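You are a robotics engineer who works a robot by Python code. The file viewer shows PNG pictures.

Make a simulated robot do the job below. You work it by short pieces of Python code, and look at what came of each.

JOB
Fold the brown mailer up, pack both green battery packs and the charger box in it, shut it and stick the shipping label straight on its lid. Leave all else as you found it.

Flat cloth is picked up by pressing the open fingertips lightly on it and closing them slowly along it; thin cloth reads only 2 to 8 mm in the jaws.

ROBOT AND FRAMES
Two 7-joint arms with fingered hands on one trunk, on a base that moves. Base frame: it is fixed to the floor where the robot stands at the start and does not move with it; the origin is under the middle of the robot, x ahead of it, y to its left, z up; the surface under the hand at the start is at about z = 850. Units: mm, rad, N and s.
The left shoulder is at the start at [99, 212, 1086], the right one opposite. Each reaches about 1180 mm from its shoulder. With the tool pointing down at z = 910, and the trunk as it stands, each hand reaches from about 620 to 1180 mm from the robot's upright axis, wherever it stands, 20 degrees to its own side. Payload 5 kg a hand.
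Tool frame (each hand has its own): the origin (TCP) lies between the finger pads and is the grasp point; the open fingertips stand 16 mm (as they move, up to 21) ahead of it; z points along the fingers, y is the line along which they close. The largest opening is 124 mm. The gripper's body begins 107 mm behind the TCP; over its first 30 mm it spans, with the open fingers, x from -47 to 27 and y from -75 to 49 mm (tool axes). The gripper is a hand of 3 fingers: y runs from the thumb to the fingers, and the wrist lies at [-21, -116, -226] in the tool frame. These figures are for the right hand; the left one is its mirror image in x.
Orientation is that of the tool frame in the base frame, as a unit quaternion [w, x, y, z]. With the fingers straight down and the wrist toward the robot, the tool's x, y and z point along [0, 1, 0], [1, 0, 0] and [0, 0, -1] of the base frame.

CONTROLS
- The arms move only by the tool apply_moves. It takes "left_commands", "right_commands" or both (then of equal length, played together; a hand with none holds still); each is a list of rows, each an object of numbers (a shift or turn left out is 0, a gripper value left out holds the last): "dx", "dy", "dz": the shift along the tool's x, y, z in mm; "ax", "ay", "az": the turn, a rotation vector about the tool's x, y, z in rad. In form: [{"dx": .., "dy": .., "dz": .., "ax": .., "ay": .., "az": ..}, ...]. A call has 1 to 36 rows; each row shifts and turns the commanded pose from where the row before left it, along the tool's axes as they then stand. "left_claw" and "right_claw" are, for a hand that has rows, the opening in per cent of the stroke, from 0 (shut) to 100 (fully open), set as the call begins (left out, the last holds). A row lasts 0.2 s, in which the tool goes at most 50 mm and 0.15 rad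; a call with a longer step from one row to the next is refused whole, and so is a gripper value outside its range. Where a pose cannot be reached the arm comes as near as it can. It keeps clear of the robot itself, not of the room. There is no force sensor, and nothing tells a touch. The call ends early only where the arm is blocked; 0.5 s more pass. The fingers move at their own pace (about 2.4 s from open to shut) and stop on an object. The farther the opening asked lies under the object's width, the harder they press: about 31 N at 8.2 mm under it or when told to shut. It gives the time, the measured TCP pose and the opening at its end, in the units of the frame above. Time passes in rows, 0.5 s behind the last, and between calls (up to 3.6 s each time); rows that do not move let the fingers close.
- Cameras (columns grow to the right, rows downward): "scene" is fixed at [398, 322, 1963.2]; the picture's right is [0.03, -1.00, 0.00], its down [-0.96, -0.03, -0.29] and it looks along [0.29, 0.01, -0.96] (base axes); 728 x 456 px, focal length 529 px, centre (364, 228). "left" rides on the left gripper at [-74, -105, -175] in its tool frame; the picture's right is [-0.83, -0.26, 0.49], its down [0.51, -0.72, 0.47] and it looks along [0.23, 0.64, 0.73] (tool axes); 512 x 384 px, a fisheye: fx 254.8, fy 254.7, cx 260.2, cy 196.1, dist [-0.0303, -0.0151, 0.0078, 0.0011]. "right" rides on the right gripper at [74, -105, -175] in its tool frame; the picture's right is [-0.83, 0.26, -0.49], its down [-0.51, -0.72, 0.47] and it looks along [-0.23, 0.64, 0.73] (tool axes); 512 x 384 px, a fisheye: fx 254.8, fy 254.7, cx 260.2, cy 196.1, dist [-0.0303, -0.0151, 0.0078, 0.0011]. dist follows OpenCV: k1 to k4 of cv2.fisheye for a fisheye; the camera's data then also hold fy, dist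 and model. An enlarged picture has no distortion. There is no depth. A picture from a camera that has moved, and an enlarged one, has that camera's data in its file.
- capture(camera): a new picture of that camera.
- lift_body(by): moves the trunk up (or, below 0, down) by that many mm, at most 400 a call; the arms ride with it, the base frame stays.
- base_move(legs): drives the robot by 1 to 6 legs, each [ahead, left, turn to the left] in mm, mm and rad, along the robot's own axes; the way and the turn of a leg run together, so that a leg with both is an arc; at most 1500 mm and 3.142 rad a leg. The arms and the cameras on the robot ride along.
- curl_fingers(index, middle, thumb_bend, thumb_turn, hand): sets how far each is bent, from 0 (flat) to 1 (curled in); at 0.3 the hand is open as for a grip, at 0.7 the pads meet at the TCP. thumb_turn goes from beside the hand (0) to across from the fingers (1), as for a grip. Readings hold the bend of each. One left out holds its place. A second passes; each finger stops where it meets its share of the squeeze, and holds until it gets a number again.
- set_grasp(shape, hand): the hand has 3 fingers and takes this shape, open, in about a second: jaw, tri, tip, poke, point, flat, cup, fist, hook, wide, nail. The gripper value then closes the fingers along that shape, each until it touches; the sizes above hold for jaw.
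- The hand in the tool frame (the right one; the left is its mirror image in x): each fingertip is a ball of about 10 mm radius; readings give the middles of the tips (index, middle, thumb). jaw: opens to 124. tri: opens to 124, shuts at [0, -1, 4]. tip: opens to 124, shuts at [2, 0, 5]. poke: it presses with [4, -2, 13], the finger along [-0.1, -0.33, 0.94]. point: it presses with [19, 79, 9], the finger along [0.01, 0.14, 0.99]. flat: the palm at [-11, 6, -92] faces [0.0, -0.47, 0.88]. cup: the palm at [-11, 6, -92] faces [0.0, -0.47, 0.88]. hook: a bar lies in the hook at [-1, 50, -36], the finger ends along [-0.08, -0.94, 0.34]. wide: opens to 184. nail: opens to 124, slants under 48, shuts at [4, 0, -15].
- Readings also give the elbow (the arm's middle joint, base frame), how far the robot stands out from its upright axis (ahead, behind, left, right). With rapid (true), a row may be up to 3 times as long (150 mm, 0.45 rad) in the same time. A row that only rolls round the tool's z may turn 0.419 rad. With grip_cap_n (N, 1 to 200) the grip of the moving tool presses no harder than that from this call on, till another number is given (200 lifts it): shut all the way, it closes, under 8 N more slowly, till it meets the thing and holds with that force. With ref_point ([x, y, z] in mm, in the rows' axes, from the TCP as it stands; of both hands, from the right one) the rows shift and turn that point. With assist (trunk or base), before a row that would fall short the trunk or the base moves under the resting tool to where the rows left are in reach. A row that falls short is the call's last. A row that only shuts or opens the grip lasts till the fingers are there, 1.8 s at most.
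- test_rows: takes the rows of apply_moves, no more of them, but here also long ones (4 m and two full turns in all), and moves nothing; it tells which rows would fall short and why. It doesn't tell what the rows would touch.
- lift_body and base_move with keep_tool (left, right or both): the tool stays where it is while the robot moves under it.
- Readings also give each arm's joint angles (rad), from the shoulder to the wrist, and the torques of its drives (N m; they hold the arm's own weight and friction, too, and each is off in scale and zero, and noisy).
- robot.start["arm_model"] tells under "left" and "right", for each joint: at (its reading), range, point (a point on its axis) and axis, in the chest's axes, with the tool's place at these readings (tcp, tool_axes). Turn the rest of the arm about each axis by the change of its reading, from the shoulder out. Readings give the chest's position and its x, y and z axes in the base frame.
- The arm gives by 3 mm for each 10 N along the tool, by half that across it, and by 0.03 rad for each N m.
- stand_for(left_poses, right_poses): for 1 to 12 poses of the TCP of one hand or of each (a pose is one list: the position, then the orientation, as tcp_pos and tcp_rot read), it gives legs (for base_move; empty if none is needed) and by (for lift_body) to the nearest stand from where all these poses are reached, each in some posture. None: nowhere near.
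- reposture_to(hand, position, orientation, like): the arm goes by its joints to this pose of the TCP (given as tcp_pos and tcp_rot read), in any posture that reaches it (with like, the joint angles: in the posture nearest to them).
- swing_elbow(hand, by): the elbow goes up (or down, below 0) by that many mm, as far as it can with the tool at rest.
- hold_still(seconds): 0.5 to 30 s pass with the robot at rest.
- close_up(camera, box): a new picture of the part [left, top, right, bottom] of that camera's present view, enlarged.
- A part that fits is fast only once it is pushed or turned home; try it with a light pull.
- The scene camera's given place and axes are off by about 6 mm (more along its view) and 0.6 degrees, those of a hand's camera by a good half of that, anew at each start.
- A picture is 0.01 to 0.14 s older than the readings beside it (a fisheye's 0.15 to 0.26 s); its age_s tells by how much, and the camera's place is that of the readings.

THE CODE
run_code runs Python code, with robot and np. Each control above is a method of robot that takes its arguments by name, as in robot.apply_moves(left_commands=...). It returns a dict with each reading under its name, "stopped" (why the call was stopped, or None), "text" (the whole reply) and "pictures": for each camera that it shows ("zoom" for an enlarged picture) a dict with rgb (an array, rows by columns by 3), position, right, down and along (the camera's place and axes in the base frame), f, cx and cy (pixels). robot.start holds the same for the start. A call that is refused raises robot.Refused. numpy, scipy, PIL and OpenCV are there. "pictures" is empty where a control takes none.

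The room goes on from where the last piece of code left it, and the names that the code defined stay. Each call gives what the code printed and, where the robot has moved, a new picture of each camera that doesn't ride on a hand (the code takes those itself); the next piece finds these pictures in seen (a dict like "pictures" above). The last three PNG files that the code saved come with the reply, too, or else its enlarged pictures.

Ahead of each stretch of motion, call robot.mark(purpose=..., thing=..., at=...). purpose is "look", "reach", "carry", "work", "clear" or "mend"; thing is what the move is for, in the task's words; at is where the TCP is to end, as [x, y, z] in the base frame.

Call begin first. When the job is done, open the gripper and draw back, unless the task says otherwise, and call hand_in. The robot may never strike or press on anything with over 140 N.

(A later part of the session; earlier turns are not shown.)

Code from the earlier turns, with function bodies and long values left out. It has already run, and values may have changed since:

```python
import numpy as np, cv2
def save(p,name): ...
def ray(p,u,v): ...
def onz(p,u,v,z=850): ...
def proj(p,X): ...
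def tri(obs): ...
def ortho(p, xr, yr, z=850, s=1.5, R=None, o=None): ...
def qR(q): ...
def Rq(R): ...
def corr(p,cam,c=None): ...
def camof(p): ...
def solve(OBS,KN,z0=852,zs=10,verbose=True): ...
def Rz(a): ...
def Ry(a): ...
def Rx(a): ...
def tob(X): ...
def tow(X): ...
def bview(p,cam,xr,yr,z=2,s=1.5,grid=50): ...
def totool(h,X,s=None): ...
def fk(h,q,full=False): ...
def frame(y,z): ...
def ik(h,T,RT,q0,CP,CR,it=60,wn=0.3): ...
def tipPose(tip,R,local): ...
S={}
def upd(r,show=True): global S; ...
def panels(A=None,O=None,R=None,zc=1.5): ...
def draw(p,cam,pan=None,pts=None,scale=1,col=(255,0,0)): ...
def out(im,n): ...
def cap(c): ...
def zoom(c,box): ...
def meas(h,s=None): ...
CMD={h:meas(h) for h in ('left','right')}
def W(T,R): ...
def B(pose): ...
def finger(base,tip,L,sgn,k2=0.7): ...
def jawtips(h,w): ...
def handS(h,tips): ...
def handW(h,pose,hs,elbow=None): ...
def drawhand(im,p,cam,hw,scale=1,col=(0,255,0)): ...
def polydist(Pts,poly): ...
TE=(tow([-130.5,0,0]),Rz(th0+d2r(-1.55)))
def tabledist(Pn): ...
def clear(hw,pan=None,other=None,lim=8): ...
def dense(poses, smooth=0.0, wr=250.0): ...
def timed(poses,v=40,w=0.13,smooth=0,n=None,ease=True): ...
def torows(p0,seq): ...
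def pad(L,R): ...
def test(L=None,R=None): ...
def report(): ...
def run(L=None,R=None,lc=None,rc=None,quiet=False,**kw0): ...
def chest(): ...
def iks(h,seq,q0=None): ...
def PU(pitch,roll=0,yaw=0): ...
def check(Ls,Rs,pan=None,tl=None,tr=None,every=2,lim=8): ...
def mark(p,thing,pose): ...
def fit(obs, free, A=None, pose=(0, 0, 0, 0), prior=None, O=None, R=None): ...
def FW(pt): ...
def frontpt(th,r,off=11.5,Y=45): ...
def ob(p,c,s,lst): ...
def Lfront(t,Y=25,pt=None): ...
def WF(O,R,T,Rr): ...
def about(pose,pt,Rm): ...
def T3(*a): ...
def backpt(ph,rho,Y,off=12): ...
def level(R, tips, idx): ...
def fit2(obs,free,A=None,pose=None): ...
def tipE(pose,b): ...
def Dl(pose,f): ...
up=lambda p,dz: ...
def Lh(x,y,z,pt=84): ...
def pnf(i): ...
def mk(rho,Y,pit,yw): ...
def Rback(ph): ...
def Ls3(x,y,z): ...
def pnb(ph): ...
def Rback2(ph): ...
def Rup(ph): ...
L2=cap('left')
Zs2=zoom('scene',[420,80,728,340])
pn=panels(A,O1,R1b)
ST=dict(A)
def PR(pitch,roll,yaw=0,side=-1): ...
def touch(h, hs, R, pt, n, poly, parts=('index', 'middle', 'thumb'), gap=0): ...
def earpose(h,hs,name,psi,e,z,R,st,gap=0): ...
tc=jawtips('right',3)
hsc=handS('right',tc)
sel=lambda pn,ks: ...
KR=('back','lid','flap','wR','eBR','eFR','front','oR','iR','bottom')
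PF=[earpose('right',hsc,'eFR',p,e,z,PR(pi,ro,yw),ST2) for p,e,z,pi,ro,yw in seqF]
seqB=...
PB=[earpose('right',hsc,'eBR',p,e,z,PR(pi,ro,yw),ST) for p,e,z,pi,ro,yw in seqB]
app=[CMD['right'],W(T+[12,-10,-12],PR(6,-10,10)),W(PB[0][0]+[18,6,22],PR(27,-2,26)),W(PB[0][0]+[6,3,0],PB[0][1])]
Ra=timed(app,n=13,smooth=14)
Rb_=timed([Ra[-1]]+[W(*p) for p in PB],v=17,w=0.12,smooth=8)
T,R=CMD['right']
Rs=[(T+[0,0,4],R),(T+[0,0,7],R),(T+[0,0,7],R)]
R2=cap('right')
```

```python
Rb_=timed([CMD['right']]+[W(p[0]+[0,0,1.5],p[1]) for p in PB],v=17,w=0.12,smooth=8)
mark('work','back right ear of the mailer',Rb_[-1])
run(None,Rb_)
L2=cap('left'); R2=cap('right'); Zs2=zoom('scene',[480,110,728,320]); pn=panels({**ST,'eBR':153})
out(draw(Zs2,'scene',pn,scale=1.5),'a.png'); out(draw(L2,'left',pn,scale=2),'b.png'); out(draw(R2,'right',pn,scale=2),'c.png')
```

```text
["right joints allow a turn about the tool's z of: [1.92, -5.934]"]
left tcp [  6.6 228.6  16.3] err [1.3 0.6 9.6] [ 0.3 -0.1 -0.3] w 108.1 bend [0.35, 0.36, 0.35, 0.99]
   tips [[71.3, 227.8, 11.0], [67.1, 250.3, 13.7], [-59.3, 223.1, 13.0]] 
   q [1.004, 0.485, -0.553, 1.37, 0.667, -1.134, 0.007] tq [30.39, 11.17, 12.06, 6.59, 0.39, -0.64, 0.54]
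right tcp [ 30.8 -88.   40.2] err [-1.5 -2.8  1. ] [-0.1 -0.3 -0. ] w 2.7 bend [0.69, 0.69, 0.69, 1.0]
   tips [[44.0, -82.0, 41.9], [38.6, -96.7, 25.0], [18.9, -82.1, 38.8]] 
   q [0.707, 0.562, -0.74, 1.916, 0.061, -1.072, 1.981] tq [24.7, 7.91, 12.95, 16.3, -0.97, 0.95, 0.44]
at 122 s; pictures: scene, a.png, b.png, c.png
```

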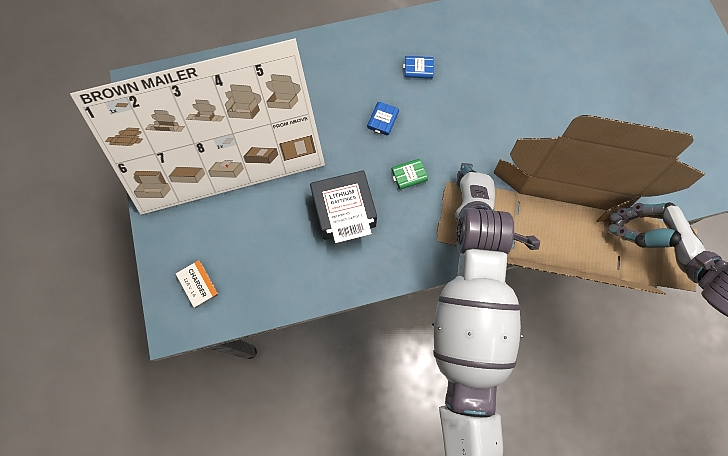

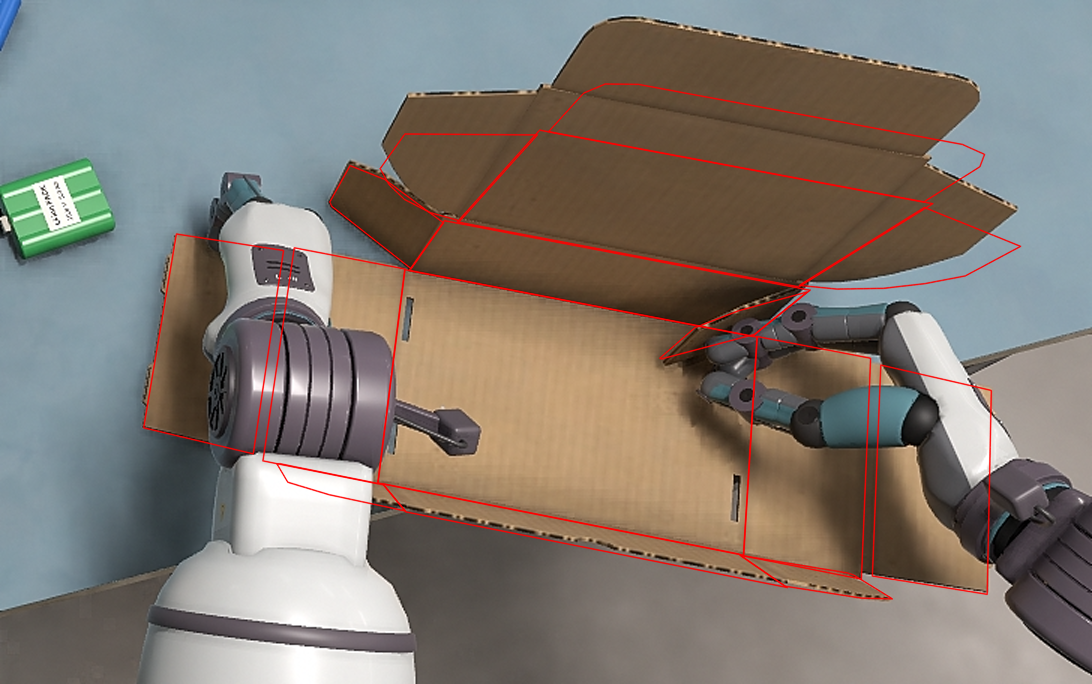

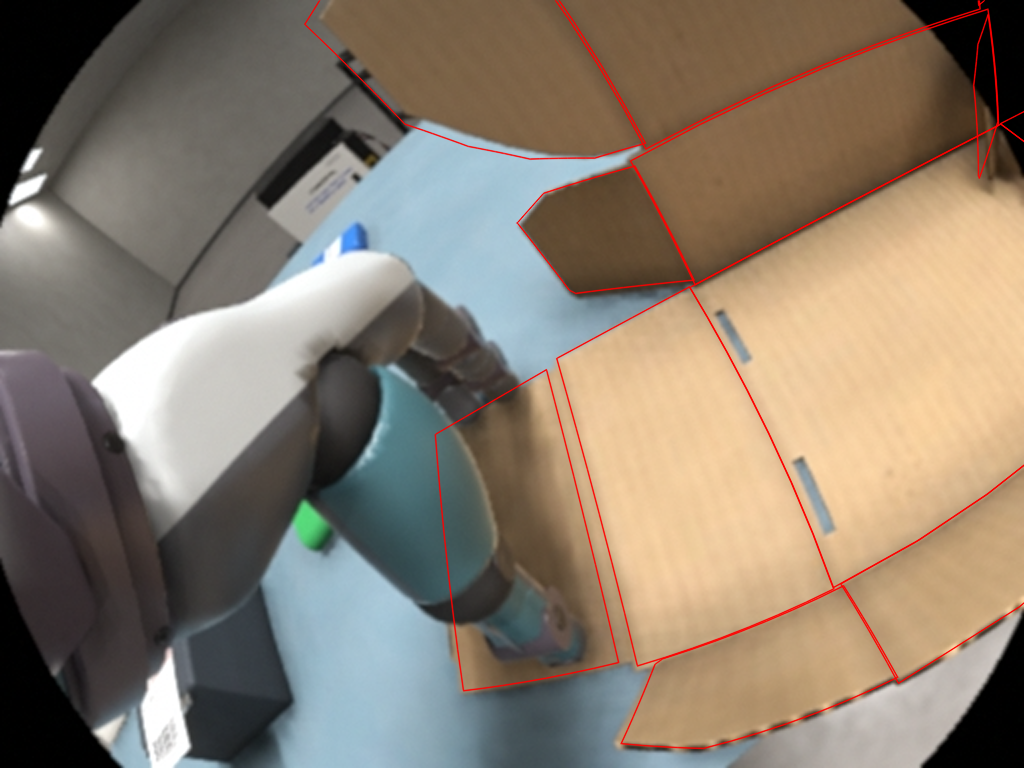

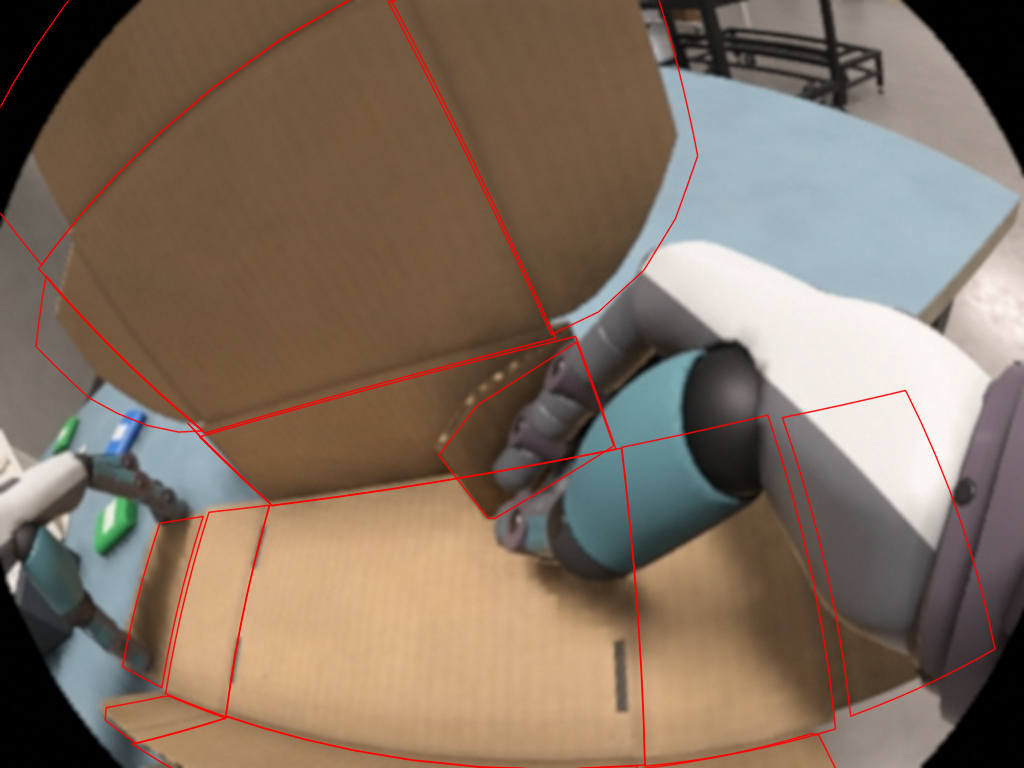

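```python
import inspect
report()
print(TE)
for n in ['PF','seqB','hsc','tc','tro','tlo','MT','sel','KR','WF']:
    v=globals().get(n)
    print(n, type(v), (np.round(v,1) if isinstance(v,np.ndarray) else (len(v) if hasattr(v,'__len__') else v)))
ps=cap('scene'); pl=cap('left'); pr=cap('right')
from PIL import Image
Image.fromarray(ps['rgb']).resize((1456,912),Image.BICUBIC).save('a.png')
Image.fromarray(pl['rgb']).resize((1024,768),Image.BICUBIC).save('b.png')
Image.fromarray(pr['rgb']).resize((1024,768),Image.BICUBIC).save('c.png')
```

```text
left tcp [  6.6 228.6  16.3] err [1.3 0.6 9.6] [ 0.3 -0.1 -0.3] w 108.1 bend [0.35, 0.36, 0.35, 0.99]
   tips [[71.3, 227.8, 11.0], [67.1, 250.3, 13.7], [-59.3, 223.1, 13.0]] 
   q [1.004, 0.485, -0.553, 1.37, 0.667, -1.134, 0.007] tq [30.39, 11.17, 12.06, 6.59, 0.39, -0.64, 0.54]
right tcp [ 30.8 -88.   40.2] err [-1.5 -2.8  1. ] [-0.1 -0.3 -0. ] w 2.7 bend [0.69, 0.69, 0.69, 1.0]
   tips [[44.0, -82.0, 41.9], [38.6, -96.7, 25.0], [18.9, -82.1, 38.8]] 
   q [0.707, 0.562, -0.74, 1.916, 0.061, -1.072, 1.981] tq [24.7, 7.91, 12.95, 16.3, -0.97, 0.95, 0.44]
(array([ 705.78, -161.71,  850.  ]), array([[ 0.96, -0.28,  0.  ],
       [ 0.28,  0.96,  0.  ],
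       [ 0.  ,  0.  ,  1.  ]]))
PF <class 'list'> 7
seqB <class 'list'> 8
hsc <class 'tuple'> 3
tc <class 'numpy.ndarray'> [[  8.5  11.    4. ]
 [-16.   11.    5. ]
 [  0.  -12.    3. ]]
tro <class 'numpy.ndarray'> [[  7.7  71.2   3.1]
 [-15.5  72.2   4.9]
 [ -0.1 -71.6   2.2]]
tlo <class 'numpy.ndarray'> [[ -9.4  70.8   4.4]
 [ 16.1  70.7   5.4]
 [  0.5 -72.9   1.8]]
MT <class 'numpy.ndarray'> [-15.5  72.2   4.9]
sel <class 'function'> <function <lambda> at 0x7f63c5a931a0>
KR <class 'tuple'> 10
WF <class 'function'> <function WF at 0x7f63c5a93f60>
at 122 s; pictures: a.png, b.png, c.png
```

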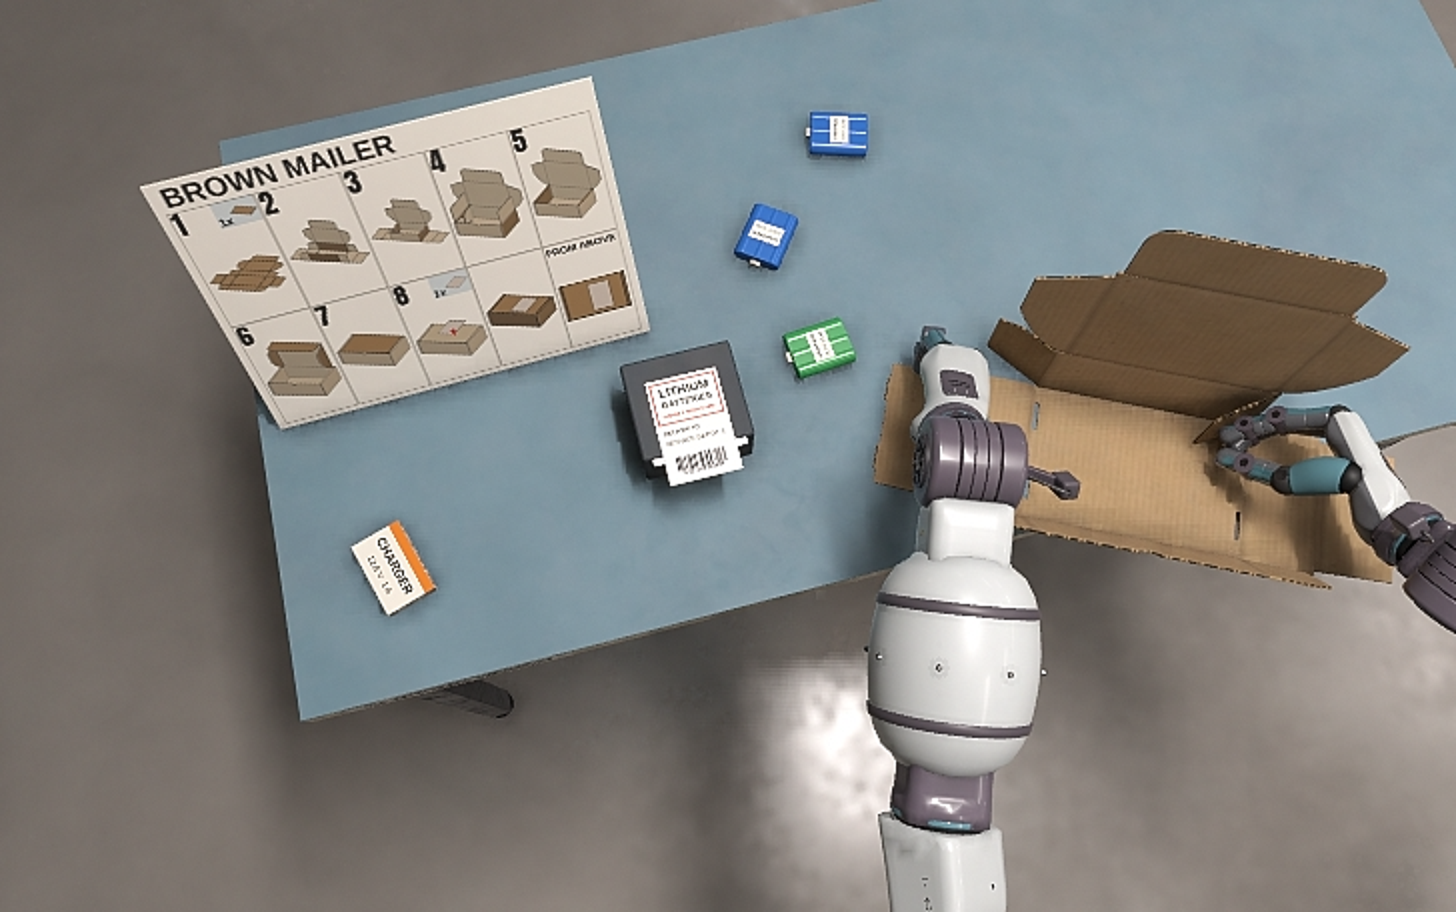

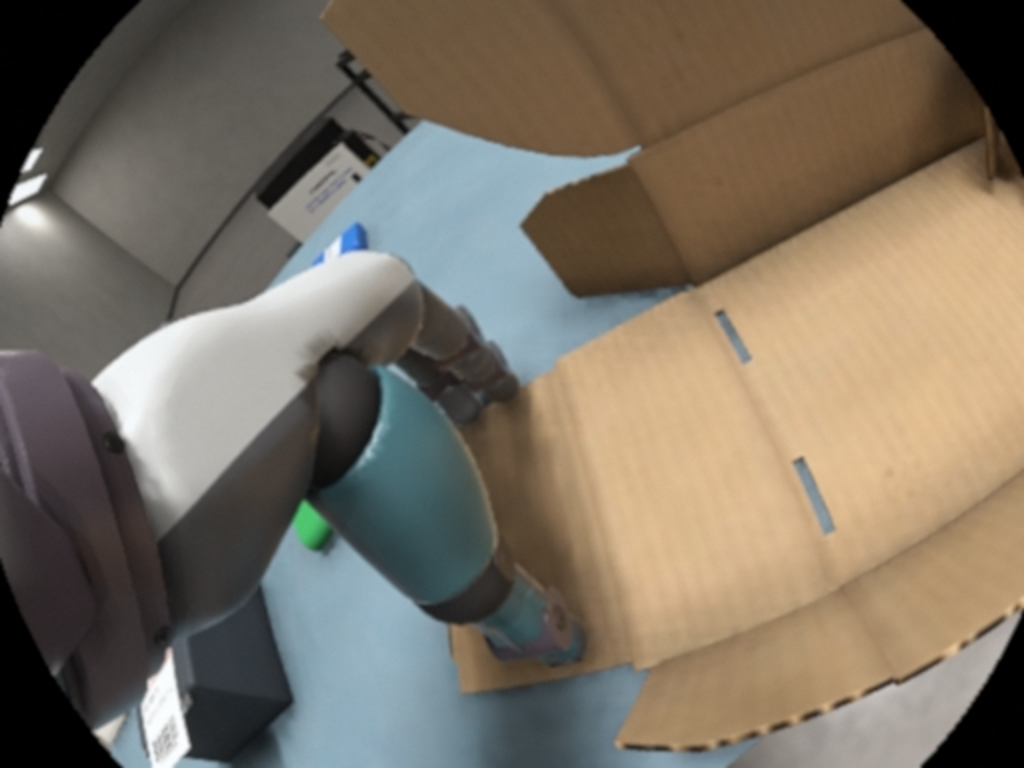

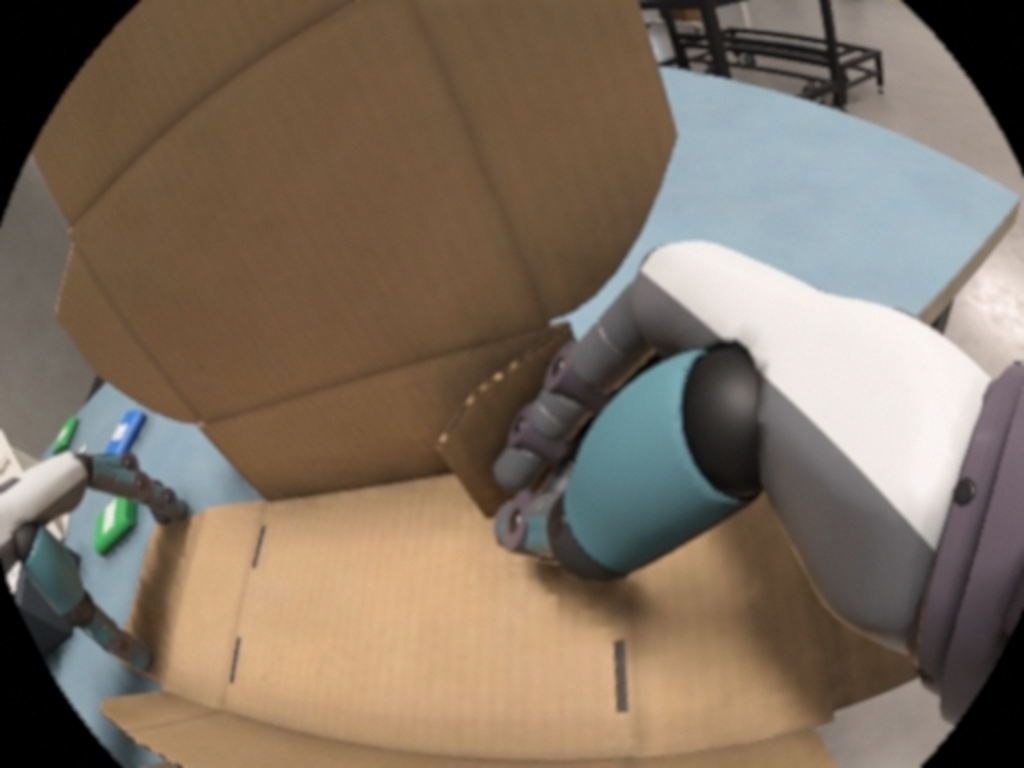

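```python
ST['eBR']=150; ST['lid']=0; ST['back']=84
pn=panels(ST)
out(draw(pr,'right',pn,scale=2),'c.png')
z=zoom('scene',[470,90,728,320]); out(draw(z,'scene',pn),'a.png'); print(z['rgb'].shape)
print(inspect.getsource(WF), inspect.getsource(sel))
print(seqB)
for p in PF: print(p[0].round(1))
```

```text
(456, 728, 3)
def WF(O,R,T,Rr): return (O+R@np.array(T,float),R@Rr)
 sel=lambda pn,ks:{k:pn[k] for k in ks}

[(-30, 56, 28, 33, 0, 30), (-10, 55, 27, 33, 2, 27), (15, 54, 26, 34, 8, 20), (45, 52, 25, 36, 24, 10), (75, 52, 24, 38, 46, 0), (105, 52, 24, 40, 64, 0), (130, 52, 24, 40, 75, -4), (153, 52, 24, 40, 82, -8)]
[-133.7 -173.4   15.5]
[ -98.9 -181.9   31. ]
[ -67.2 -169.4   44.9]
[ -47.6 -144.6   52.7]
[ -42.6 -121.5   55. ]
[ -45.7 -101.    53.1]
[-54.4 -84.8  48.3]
at 122 s; pictures: c.png, a.png
```

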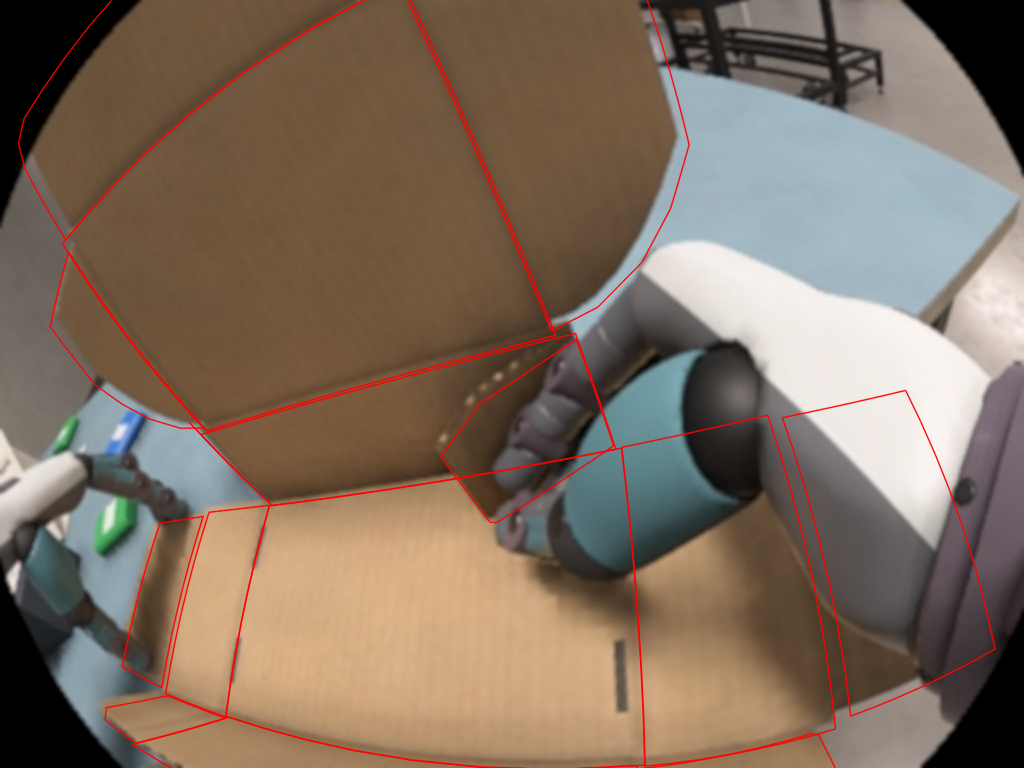

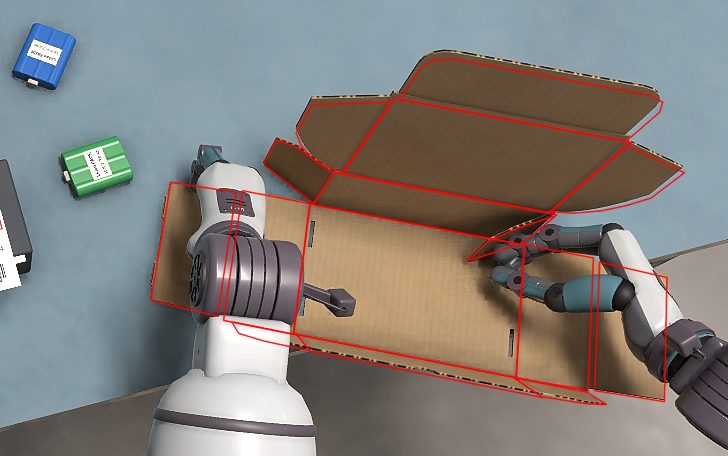

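```python
seqF=[(0,54,30,40,140,-30),(25,54,28,40,148,-24),(55,52,26,42,155,-8),(85,52,24,44,162,2),(110,52,24,45,168,8),(132,52,24,45,172,12),(152,52,24,45,176,16)]
st=dict(ST); st['eBR']=86
PF=[earpose('right',hsc,'eFR',psi,e,z,PR(p,r,y),st) for psi,e,z,p,r,y in seqF]
for p,s in zip(PF,seqF):
    pn=panels({**st,'eFR':s[0]})
    print(s[0],p[0].round(1),clear(handW('right',W(*p),hsc),pn))
way=[CMD['right'],W([14,-128,42],PR(40,84,-8)),W([-10,-185,46],PR(40,100,-12)),W([-55,-228,46],PR(40,118,-20)),W([-118,-232,36],PR(40,134,-28)),W(PF[0][0]+np.array([-16,-22,0]),PF[0][1])]
Rs=timed(way,v=35,w=0.14,smooth=20); print(len(Rs))
check(None,Rs,panels(st),every=1)
```

```text
0 [-128.3 -172.6   18.5] index-eFR:-0 middle-eFR:2
25 [ -98.6 -180.6   31.5] index-eFR:-0 middle-eFR:4 middle_tip-eFR:7
55 [ -67.8 -169.4   44.8] index-eFR:-0 index_tip-eFR:4 middle-eFR:3 middle_tip-eFR:3
85 [ -47.7 -145.    52.6] index-eFR:0 index_tip-eFR:-0 middle-eFR:4 middle_tip-eFR:2
110 [ -42.6 -121.5   55. ] index-eFR:1 index_tip-eFR:-0 middle_tip-eFR:6
132 [ -45.7 -101.    53.1] index-eFR:2 index_tip-eFR:-0
152 [-54.4 -84.8  48.3] index-eFR:2 index_tip-eFR:-0
10
0 L 0/0.90 index-table:-5 index_tip-table:-9 middle-table:-2 middle_tip-table:-6 thumb-table:-1 thumb_tip-table:-6 index-iL:-8 index_tip-iL:-11 middle-iL:-5 middle_tip-iL:-9 thumb-iL:-4 thumb_tip-iL:-9 | R 0/0.57 index-eBR:-14 middle-eBR:-12 middle_tip-eBR:1 thumb-eBR:4
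1 L 0/0.91 index-table:-5 index_tip-table:-9 middle-table:-2 middle_tip-table:-6 thumb-table:-1 thumb_tip-table:-6 index-iL:-8 index_tip-iL:-11 middle-iL:-5 middle_tip-iL:-9 thumb-iL:-4 thumb_tip-iL:-9 | R 0/0.51 index-eBR:-7 index_tip-eBR:-10 middle_tip-eBR:5 thumb-eBR:0 thumb_tip-eBR:-4
2 L 0/0.91 index-table:-5 index_tip-table:-9 middle-table:-2 middle_tip-table:-6 thumb-table:-1 thumb_tip-table:-6 index-iL:-8 index_tip-iL:-11 middle-iL:-5 middle_tip-iL:-9 thumb-iL:-4 thumb_tip-iL:-9 | R 0/0.45 
3 L 0/0.92 index-table:-5 index_tip-table:-9 middle-table:-2 middle_tip-table:-6 thumb-table:-1 thumb_tip-table:-6 index-iL:-8 index_tip-iL:-11 middle-iL:-5 middle_tip-iL:-9 thumb-iL:-4 thumb_tip-iL:-9 | R 0/0.40 
4 L 0/0.93 index-table:-5 index_tip-table:-9 middle-table:-2 middle_tip-table:-6 thumb-table:-1 thumb_tip-table:-6 index-iL:-8 index_tip-iL:-11 middle-iL:-5 middle_tip-iL:-9 thumb-iL:-4 thumb_tip-iL:-9 | R 0/0.35 
5 L 0/0.94 index-table:-5 index_tip-table:-9 middle-table:-2 middle_tip-table:-6 thumb-table:-1 thumb_tip-table:-6 index-iL:-8 index_tip-iL:-11 middle-iL:-5 middle_tip-iL:-9 thumb-iL:-4 thumb_tip-iL:-9 | R 0/0.30 
6 L 0/0.95 index-table:-5 index_tip-table:-9 middle-table:-2 middle_tip-table:-6 thumb-table:-1 thumb_tip-table:-6 index-iL:-8 index_tip-iL:-11 middle-iL:-5 middle_tip-iL:-9 thumb-iL:-4 thumb_tip-iL:-9 | R 0/0.27 
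7 L 0/0.95 index-table:-5 index_tip-table:-9 middle-table:-2 middle_tip-table:-6 thumb-table:-1 thumb_tip-table:-6 index-iL:-8 index_tip-iL:-11 middle-iL:-5 middle_tip-iL:-9 thumb-iL:-4 thumb_tip-iL:-9 | R 0/0.27 
8 L 0/0.96 index-table:-5 index_tip-table:-9 middle-table:-2 middle_tip-table:-6 thumb-table:-1 thumb_tip-table:-6 index-iL:-8 index_tip-iL:-11 middle-iL:-5 middle_tip-iL:-9 thumb-iL:-4 thumb_tip-iL:-9 | R 0/0.29 
9 L 0/0.96 index-table:-5 index_tip-table:-9 middle-table:-2 middle_tip-table:-6 thumb-table:-1 thumb_tip-table:-6 index-iL:-8 index_tip-iL:-11 middle-iL:-5 middle_tip-iL:-9 thumb-iL:-4 thumb_tip-iL:-9 | R 0/0.30
at 122 s; pictures: none, as the robot has not moved
```

```python
mark('reach','front-right ear of the mailer',Rs[-1])
run(None,Rs)
pr=cap('right'); z=zoom('scene',[470,90,728,320])
pn=panels(st)
out(draw(pr,'right',pn,scale=2),'c.png'); out(draw(z,'scene',pn,scale=2),'a.png')
```

```text
["right joints allow a turn about the tool's z of: [2.443, -2.618]"]
left tcp [  6.6 228.7  16.3] err [1.3 0.7 9.6] [ 0.3 -0.1 -0.3] w 108.1 bend [0.35, 0.36, 0.35, 0.99]
   tips [[71.2, 227.9, 11.0], [67.1, 250.4, 13.7], [-59.3, 223.2, 13.0]] 
   q [1.005, 0.485, -0.553, 1.37, 0.667, -1.134, 0.007] tq [30.6, 10.74, 11.27, 6.61, 0.51, -0.62, 0.49]
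right tcp [-142.2 -196.4   17.8] err [ 2.1 -1.8 -0.7] [-0.   0.1 -0.1] w 2.8 bend [0.69, 0.69, 0.69, 1.0]
   tips [[-134.8, -186.1, 25.2], [-124.8, -203.8, 14.2], [-150.8, -195.1, 7.7]] 
   q [0.23, 0.74, -0.789, 2.215, -0.892, -0.824, 1.911] tq [11.23, 16.48, 8.18, 19.75, -1.0, -0.33, 0.49]
at 125 s; pictures: scene, c.png, a.png
```

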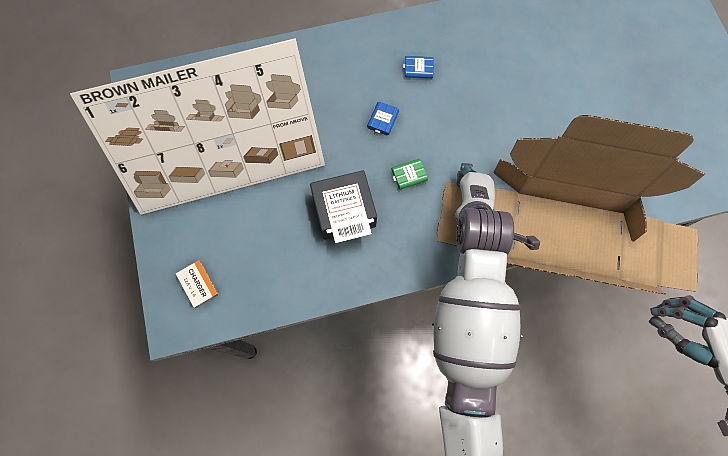

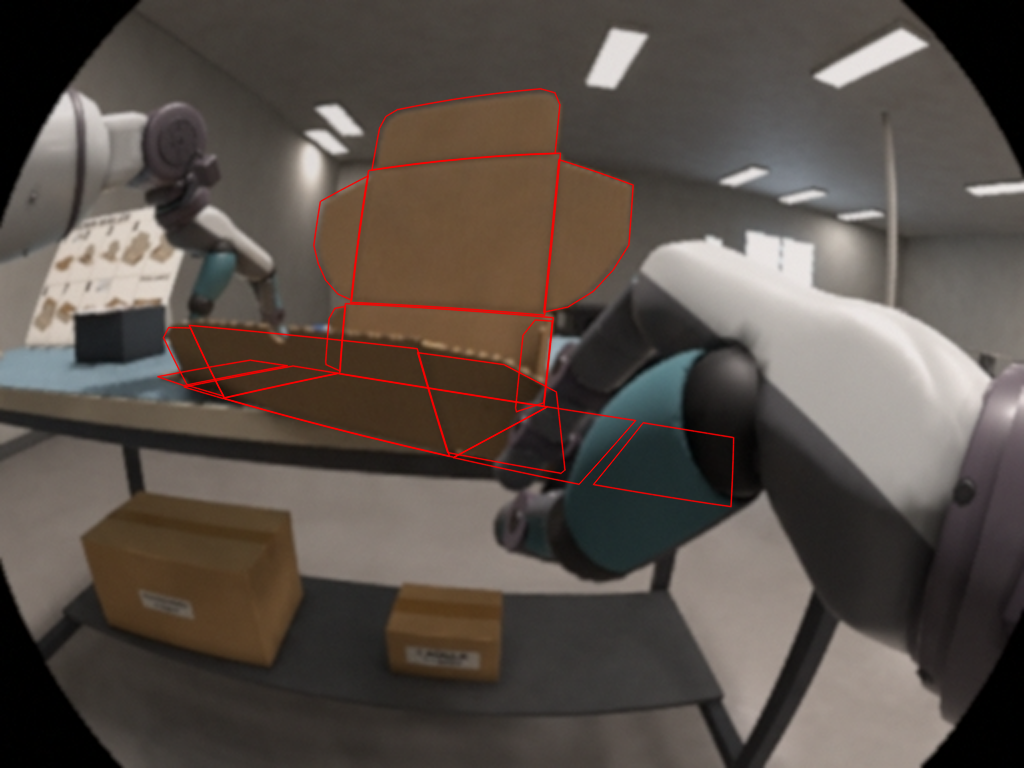

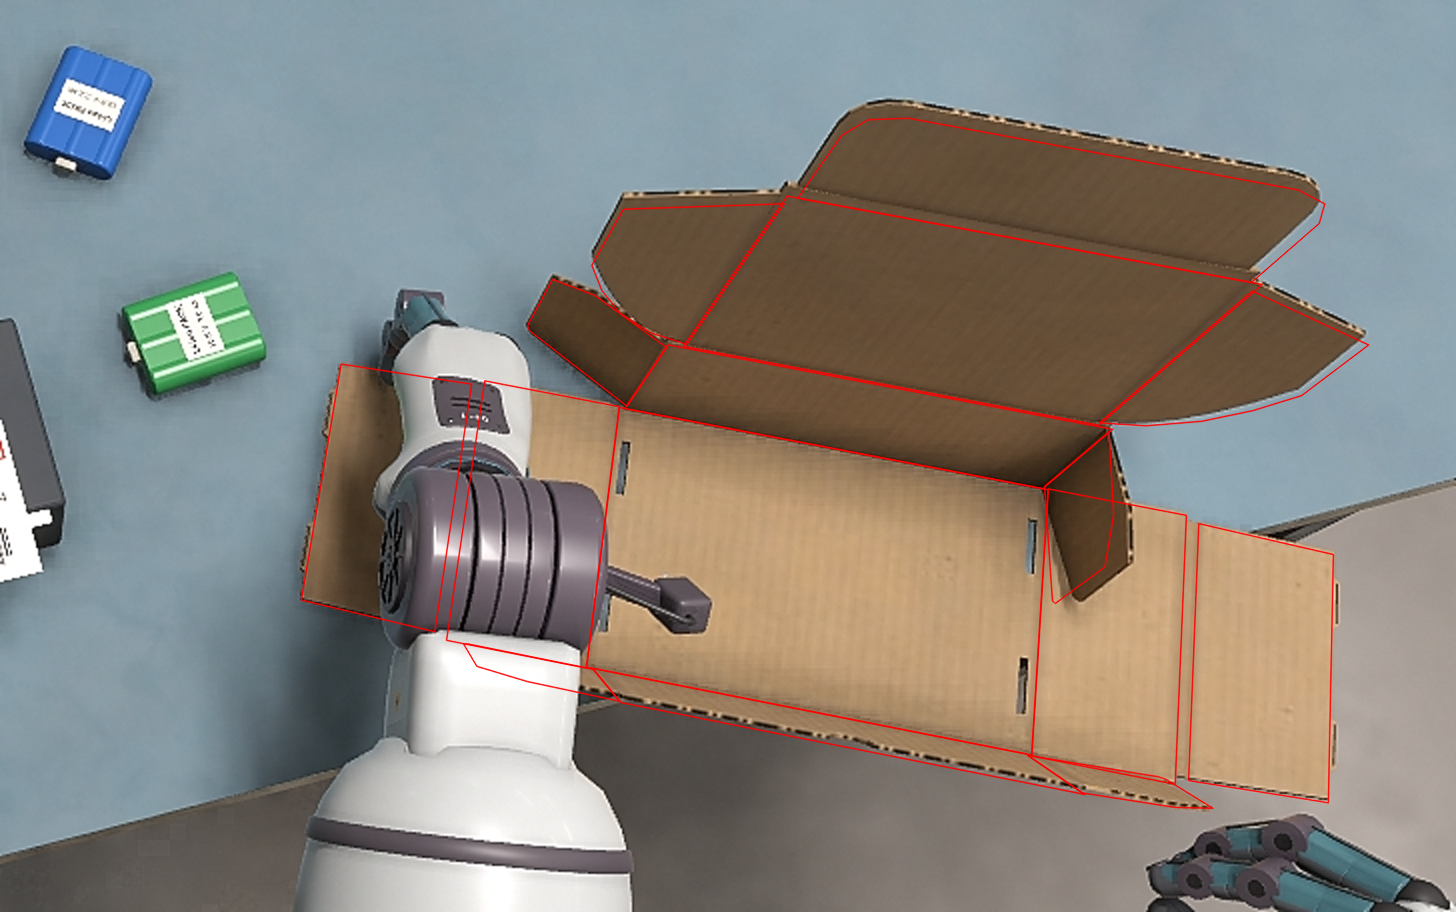

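```python
ST['eBR']=74; st=dict(ST); st['front']=64
seqF=[(0,54,30,40,140,-30),(25,54,28,40,148,-24),(55,52,26,42,155,-8),(85,52,24,44,162,2),(110,52,24,45,168,8),(134,52,24,45,172,12),(158,52,24,45,176,16)]
PF=[earpose('right',hsc,'eFR',psi,e,z,PR(p,r,y),st) for psi,e,z,p,r,y in seqF]
for p,s in zip(PF,seqF):
    pn=panels({**st,'eFR':s[0]})
    print(s[0],p[0].round(1),clear(handW('right',W(*p),hsc),pn))
Rs=timed([CMD['right']]+[W(*p) for p in PF],v=22,w=0.12,smooth=12); print(len(Rs))
for i,(q,e,m,el) in enumerate(iks('right',Rs)): print(i,tob(Rs[i][0]).round(0),round(e),round(m,2),tob(el).round(0))
test(None,Rs)
```

```text
0 [-127.1 -172.6   20.1] index-eFR:-0 middle-eFR:1
25 [ -97.2 -180.2   32.3] index-eFR:-0 middle-eFR:3 middle_tip-eFR:6
55 [ -66.6 -169.    44.6] index-eFR:-0 index_tip-eFR:3 middle-eFR:2 middle_tip-eFR:2
85 [ -46.6 -145.    51.9] index-eFR:0 index_tip-eFR:-0 middle-eFR:4 middle_tip-eFR:2
110 [ -41.4 -121.5   54.1] index-eFR:1 index_tip-eFR:-0 middle_tip-eFR:6
134 [-45.3 -99.2  51.9] index-eFR:1 index_tip-eFR:-0
158 [-57.  -80.7  45.9] index-eFR:2 index_tip-eFR:-0
14
0 [-138. -186.   19.] 0 0.31 [-393. -799.   95.]
1 [-122. -174.   22.] 0 0.34 [-390. -788.   90.]
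2 [-107. -178.   28.] 0 0.36 [-374. -801.  105.]
3 [ -93. -179.   34.] 0 0.39 [-355. -811.  120.]
4 [ -84. -175.   38.] 0 0.42 [-332. -816.  135.]
5 [ -75. -172.   41.] 0 0.46 [-304. -819.  155.]
6 [ -65. -167.   45.] 0 0.51 [-273. -818.  177.]
7 [ -57. -158.   48.] 0 0.57 [-240. -810.  199.]
8 [ -49. -147.   51.] 0 0.63 [-209. -797.  221.]
9 [ -44. -135.   53.] 0 0.7 [-184. -780.  237.]
10 [ -42. -120.   54.] 0 0.76 [-164. -760.  247.]
11 [ -46. -101.   52.] 0 0.83 [-150. -734.  247.]
12 [-53. -87.  48.] 0 0.88 [-142. -715.  244.]
13 [-57. -81.  46.] 0 0.91 [-139. -705.  242.]
every row is in reach
right fingertips at the last pose, as now bent (base frame): [[655.0, -189.0, 900.0], [678.0, -188.0, 899.0], [664.0, -206.0, 883.0]]
at 125 s; pictures: scene
```

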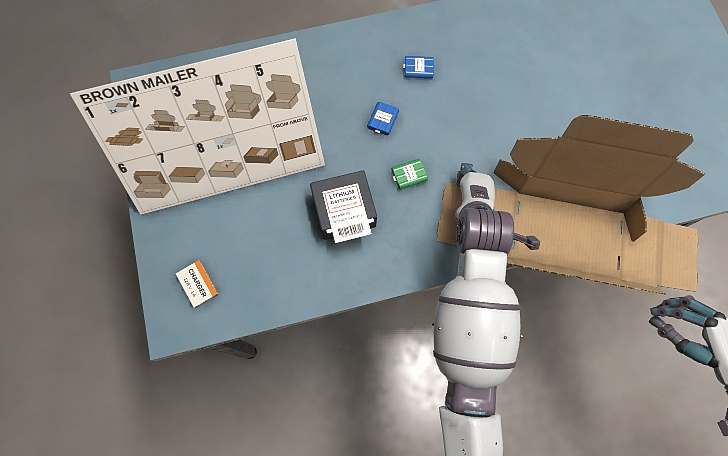

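```python
mark('work','front-right ear of the mailer',Rs[-1])
run(None,Rs)
pr=cap('right'); pl=cap('left'); z=zoom('scene',[470,90,728,320])
st['eFR']=158
pn=panels(st)
out(draw(pl,'left',pn,scale=2),'b.png');out(draw(pr,'right',pn,scale=2),'c.png'); out(draw(z,'scene',pn,scale=2),'a.png')
```

```text
["right joints allow a turn about the tool's z of: [4.189, -6.283]"]
left tcp [  6.6 228.8  16.3] err [1.3 0.9 9.6] [ 0.5 -0.1 -0.2] w 108.1 bend [0.35, 0.36, 0.35, 0.99]
   tips [[71.3, 228.2, 11.0], [67.1, 252.1, 14.1], [-59.2, 223.2, 13.0]] 
   q [1.005, 0.485, -0.553, 1.372, 0.665, -1.136, 0.009] tq [30.35, 11.0, 11.49, 6.9, 0.45, -0.79, 0.5]
right tcp [-56.5 -80.9  45.4] err [ 0.5 -0.2 -0.5] [0.2 0.2 0.3] w 2.8 bend [0.68, 0.68, 0.69, 1.0]
   tips [[-68.2, -71.0, 51.2], [-44.2, -65.1, 49.2], [-55.6, -86.9, 33.5]] 
   q [0.887, 0.724, -0.908, 1.604, -0.81, 0.668, 1.679] tq [26.3, 14.01, 16.16, 13.29, 1.22, -0.5, 0.56]
at 129 s; pictures: scene, b.png, c.png, a.png
```

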